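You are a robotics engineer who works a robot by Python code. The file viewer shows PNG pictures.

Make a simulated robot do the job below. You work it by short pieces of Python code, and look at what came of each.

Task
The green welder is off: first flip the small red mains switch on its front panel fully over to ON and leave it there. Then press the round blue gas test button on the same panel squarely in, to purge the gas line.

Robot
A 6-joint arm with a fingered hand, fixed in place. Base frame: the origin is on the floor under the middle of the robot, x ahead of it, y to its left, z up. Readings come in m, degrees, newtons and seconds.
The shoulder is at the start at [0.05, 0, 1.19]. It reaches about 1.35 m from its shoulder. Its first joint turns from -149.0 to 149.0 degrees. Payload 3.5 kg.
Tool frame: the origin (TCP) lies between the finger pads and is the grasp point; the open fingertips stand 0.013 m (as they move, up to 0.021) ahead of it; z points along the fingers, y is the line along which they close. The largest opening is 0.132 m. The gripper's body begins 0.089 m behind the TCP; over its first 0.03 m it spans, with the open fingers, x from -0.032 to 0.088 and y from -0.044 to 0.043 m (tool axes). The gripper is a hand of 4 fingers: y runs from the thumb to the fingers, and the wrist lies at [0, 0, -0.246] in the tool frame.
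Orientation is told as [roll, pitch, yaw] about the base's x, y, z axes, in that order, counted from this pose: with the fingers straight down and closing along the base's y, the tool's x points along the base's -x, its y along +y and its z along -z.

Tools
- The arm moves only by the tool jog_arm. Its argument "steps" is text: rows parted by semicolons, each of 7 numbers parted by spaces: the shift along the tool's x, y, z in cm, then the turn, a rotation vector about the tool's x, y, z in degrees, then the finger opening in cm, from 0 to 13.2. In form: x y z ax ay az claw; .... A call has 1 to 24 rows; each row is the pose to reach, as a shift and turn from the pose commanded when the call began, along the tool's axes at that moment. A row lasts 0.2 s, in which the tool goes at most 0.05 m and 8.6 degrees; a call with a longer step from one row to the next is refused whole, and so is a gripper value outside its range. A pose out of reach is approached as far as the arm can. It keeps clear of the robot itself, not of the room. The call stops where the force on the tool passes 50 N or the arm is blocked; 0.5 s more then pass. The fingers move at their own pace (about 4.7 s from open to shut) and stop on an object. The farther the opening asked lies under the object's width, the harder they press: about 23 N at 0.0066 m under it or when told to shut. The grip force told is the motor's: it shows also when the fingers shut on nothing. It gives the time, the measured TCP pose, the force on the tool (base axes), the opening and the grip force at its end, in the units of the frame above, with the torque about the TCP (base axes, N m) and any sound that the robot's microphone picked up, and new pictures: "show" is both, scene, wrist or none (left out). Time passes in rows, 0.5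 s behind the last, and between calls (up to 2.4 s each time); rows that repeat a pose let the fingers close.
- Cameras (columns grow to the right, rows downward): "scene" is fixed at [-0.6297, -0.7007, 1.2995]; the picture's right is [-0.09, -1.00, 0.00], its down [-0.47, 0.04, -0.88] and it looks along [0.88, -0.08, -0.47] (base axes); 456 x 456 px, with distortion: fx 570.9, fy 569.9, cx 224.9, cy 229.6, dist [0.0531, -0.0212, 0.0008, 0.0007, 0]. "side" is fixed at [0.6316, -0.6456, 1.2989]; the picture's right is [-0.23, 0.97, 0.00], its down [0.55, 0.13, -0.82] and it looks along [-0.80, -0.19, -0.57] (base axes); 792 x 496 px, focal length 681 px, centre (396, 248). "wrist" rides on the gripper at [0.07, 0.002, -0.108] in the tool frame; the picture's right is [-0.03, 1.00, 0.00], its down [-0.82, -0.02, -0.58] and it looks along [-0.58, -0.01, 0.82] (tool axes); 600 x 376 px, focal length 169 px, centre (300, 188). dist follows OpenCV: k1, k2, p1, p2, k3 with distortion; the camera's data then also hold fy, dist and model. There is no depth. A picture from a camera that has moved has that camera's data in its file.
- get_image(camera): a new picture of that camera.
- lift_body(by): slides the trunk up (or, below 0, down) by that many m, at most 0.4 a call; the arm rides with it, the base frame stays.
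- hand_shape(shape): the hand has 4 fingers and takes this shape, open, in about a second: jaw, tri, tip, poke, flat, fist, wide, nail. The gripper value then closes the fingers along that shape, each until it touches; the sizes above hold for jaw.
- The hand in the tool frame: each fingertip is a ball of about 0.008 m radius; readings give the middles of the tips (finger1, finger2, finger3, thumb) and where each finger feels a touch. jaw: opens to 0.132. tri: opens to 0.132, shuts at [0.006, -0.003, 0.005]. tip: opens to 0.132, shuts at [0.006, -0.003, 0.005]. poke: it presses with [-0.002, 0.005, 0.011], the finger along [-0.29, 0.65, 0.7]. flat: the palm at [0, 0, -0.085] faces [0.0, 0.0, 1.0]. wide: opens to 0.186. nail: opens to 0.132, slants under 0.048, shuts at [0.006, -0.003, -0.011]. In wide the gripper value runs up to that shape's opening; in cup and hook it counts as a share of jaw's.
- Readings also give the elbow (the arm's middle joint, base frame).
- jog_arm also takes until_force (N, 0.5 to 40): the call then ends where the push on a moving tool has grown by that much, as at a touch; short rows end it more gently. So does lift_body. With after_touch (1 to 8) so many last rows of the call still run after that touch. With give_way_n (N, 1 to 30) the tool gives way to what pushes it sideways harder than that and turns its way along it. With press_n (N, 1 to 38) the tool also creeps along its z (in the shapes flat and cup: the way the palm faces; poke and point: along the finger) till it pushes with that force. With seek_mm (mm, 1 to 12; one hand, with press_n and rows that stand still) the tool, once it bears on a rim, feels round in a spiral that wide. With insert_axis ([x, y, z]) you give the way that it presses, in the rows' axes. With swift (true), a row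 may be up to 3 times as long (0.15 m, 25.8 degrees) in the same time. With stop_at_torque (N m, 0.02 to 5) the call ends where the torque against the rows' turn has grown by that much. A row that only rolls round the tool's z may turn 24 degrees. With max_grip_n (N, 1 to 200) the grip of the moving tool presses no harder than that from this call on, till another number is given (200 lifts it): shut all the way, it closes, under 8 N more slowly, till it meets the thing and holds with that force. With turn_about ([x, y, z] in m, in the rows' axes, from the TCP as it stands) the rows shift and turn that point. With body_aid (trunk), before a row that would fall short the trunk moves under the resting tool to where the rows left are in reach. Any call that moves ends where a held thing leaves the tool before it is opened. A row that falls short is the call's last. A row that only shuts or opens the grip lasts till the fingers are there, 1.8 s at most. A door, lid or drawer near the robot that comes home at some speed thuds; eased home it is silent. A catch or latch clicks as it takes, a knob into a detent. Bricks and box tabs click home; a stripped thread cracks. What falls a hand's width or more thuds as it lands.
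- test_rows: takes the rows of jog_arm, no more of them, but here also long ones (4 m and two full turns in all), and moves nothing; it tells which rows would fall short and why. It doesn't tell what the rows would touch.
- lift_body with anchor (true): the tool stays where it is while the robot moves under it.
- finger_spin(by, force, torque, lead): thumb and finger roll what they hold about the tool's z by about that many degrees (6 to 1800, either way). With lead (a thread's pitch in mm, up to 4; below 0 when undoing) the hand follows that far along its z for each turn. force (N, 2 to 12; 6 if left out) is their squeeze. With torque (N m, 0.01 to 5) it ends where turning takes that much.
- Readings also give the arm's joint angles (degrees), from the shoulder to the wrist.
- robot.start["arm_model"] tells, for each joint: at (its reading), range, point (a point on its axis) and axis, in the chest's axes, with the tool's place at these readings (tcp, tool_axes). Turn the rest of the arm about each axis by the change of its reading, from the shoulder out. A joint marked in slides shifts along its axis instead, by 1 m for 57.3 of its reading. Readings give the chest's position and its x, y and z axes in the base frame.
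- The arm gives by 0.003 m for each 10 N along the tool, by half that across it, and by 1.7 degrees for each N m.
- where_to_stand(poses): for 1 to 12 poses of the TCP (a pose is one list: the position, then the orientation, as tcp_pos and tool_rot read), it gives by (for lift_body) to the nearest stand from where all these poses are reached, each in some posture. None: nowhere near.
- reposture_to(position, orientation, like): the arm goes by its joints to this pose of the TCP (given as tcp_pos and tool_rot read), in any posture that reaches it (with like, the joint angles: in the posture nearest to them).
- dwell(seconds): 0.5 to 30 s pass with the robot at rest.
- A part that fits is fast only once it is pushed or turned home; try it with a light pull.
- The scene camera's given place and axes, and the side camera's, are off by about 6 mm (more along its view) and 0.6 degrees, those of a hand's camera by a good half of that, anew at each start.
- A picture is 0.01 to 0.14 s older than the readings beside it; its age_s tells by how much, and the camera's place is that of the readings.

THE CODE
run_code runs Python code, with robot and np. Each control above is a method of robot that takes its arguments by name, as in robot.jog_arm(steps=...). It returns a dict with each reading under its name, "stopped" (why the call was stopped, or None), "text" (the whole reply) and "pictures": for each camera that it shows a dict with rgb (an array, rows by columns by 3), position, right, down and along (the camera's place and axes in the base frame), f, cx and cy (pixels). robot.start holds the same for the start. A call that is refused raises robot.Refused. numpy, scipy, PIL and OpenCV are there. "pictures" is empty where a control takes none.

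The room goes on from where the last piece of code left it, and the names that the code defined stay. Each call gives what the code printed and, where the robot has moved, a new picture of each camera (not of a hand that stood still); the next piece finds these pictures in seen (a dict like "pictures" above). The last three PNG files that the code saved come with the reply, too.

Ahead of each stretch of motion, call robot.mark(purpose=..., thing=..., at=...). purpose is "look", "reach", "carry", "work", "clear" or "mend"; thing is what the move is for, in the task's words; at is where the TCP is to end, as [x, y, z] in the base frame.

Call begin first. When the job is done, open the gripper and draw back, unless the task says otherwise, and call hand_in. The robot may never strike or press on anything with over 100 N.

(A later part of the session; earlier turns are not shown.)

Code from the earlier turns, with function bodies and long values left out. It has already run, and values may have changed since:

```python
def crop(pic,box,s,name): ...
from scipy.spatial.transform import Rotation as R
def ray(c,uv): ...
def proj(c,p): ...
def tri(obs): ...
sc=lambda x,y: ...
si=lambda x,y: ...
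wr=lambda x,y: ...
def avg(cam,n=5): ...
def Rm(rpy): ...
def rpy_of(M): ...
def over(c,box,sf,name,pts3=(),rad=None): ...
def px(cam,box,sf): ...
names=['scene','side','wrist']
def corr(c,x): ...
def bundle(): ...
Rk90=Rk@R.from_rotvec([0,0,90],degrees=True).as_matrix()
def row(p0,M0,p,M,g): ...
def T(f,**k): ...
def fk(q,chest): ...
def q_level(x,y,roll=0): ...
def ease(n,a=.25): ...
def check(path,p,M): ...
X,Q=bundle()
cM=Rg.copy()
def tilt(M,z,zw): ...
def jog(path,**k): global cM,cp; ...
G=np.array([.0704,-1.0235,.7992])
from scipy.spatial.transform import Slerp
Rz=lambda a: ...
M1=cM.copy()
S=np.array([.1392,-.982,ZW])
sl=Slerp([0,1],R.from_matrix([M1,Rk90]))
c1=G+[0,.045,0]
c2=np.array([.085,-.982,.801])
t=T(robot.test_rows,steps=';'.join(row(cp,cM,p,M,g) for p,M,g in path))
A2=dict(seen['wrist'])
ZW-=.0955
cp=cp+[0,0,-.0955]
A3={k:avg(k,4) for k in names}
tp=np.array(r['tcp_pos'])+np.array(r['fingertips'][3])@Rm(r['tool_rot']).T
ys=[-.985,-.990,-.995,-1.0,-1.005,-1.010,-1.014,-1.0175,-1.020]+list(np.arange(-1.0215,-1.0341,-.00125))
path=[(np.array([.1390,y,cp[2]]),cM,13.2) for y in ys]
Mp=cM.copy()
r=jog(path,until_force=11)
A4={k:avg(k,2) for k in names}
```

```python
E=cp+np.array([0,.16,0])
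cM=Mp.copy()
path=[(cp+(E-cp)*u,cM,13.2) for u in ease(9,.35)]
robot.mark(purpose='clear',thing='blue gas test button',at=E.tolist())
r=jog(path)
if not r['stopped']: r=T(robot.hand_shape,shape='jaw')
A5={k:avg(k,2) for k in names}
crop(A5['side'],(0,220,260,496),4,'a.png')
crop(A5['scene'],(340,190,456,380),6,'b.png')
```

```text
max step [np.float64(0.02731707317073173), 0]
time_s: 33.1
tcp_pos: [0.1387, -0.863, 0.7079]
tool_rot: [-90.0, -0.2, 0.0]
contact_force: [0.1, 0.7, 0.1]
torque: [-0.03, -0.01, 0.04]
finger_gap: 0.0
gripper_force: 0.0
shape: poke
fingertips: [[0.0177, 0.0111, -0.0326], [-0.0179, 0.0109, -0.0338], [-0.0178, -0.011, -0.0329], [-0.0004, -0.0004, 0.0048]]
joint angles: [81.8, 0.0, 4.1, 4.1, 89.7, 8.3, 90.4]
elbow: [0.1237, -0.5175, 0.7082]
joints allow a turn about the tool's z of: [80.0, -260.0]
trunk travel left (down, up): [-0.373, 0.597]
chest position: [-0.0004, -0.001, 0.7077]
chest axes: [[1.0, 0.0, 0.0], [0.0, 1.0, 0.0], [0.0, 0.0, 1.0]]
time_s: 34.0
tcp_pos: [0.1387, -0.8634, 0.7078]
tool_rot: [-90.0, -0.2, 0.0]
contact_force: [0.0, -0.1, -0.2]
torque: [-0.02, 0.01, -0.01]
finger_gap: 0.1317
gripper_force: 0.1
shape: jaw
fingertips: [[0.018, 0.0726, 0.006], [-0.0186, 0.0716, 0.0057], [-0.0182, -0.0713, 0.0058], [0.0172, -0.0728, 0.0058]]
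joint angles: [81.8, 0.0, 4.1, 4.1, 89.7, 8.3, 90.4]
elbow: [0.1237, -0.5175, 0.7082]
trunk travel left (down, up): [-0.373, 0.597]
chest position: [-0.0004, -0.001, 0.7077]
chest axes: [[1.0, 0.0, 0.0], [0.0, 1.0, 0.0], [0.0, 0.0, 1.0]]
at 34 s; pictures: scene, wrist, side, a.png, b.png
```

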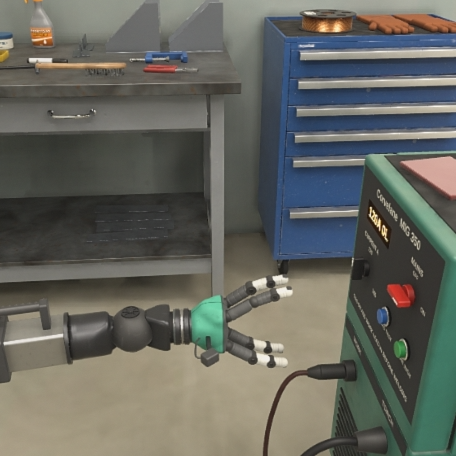

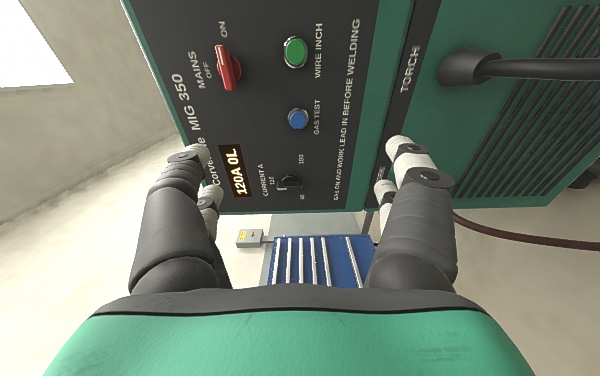

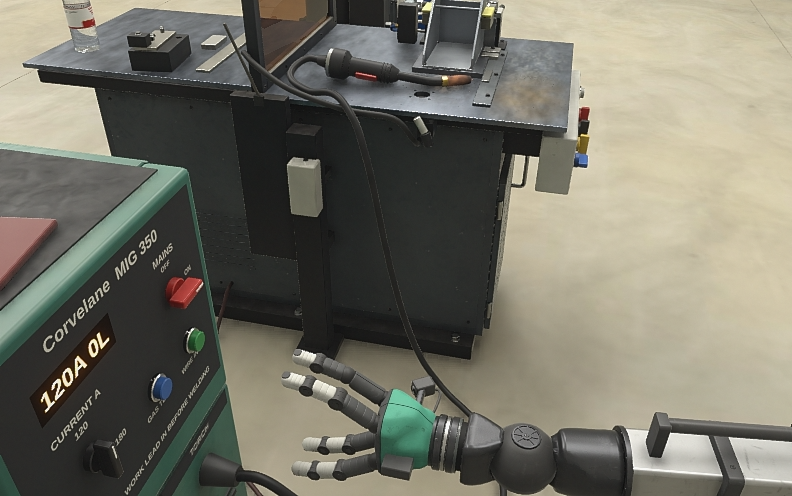

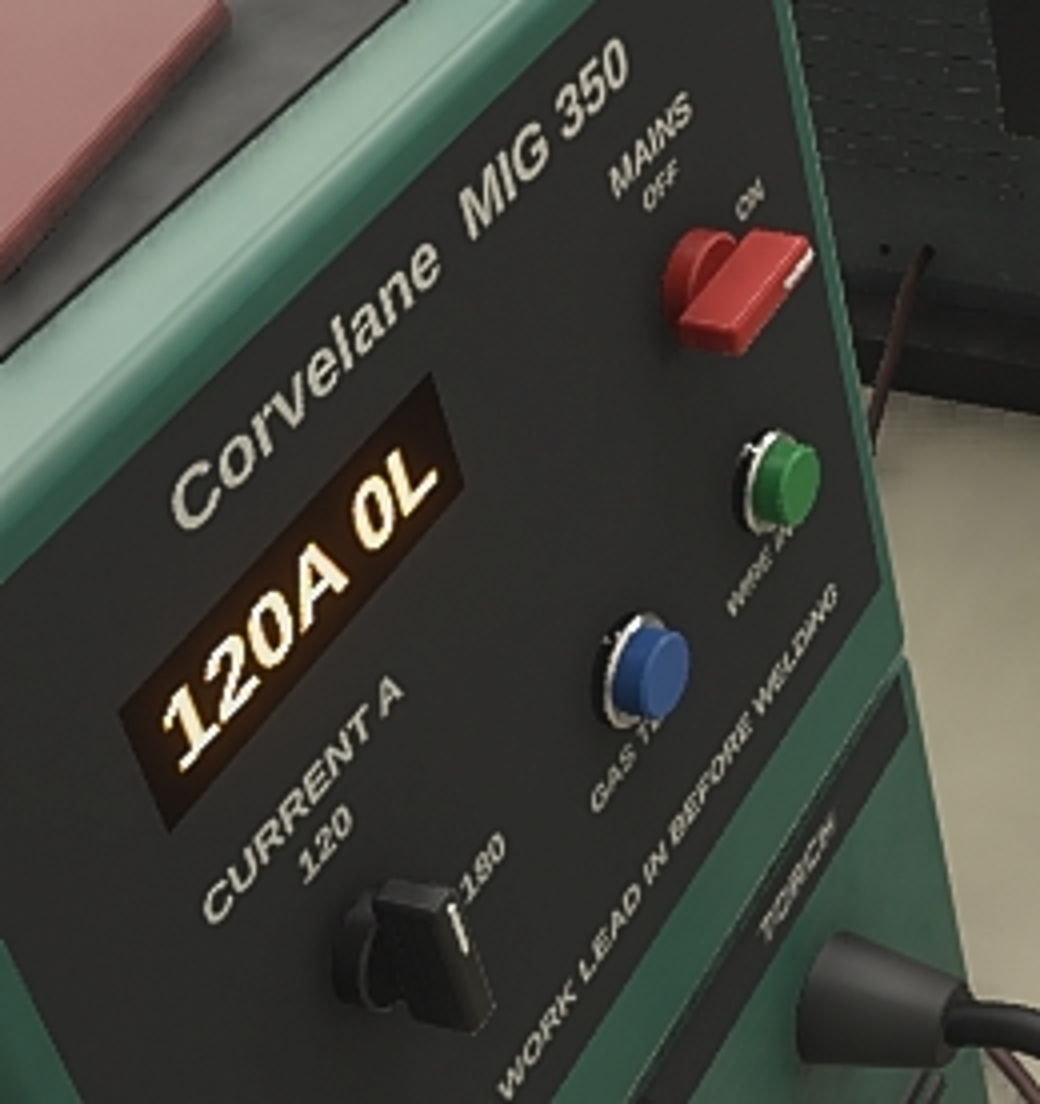

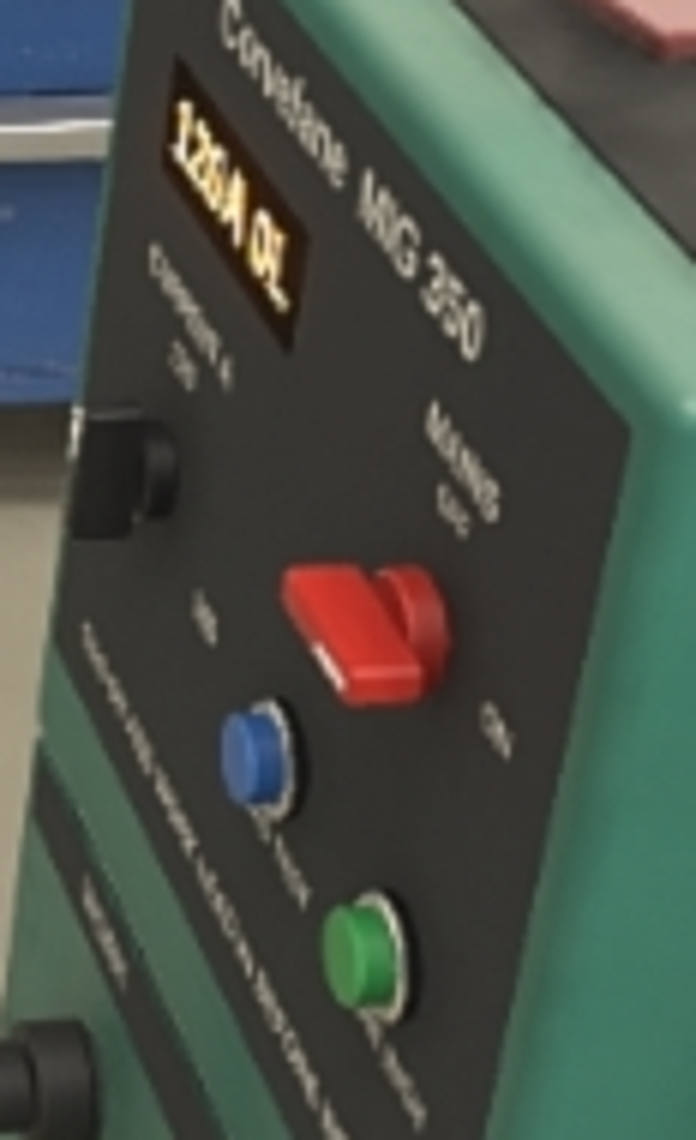

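Request:
hand_in()

```text
Handed in.
```

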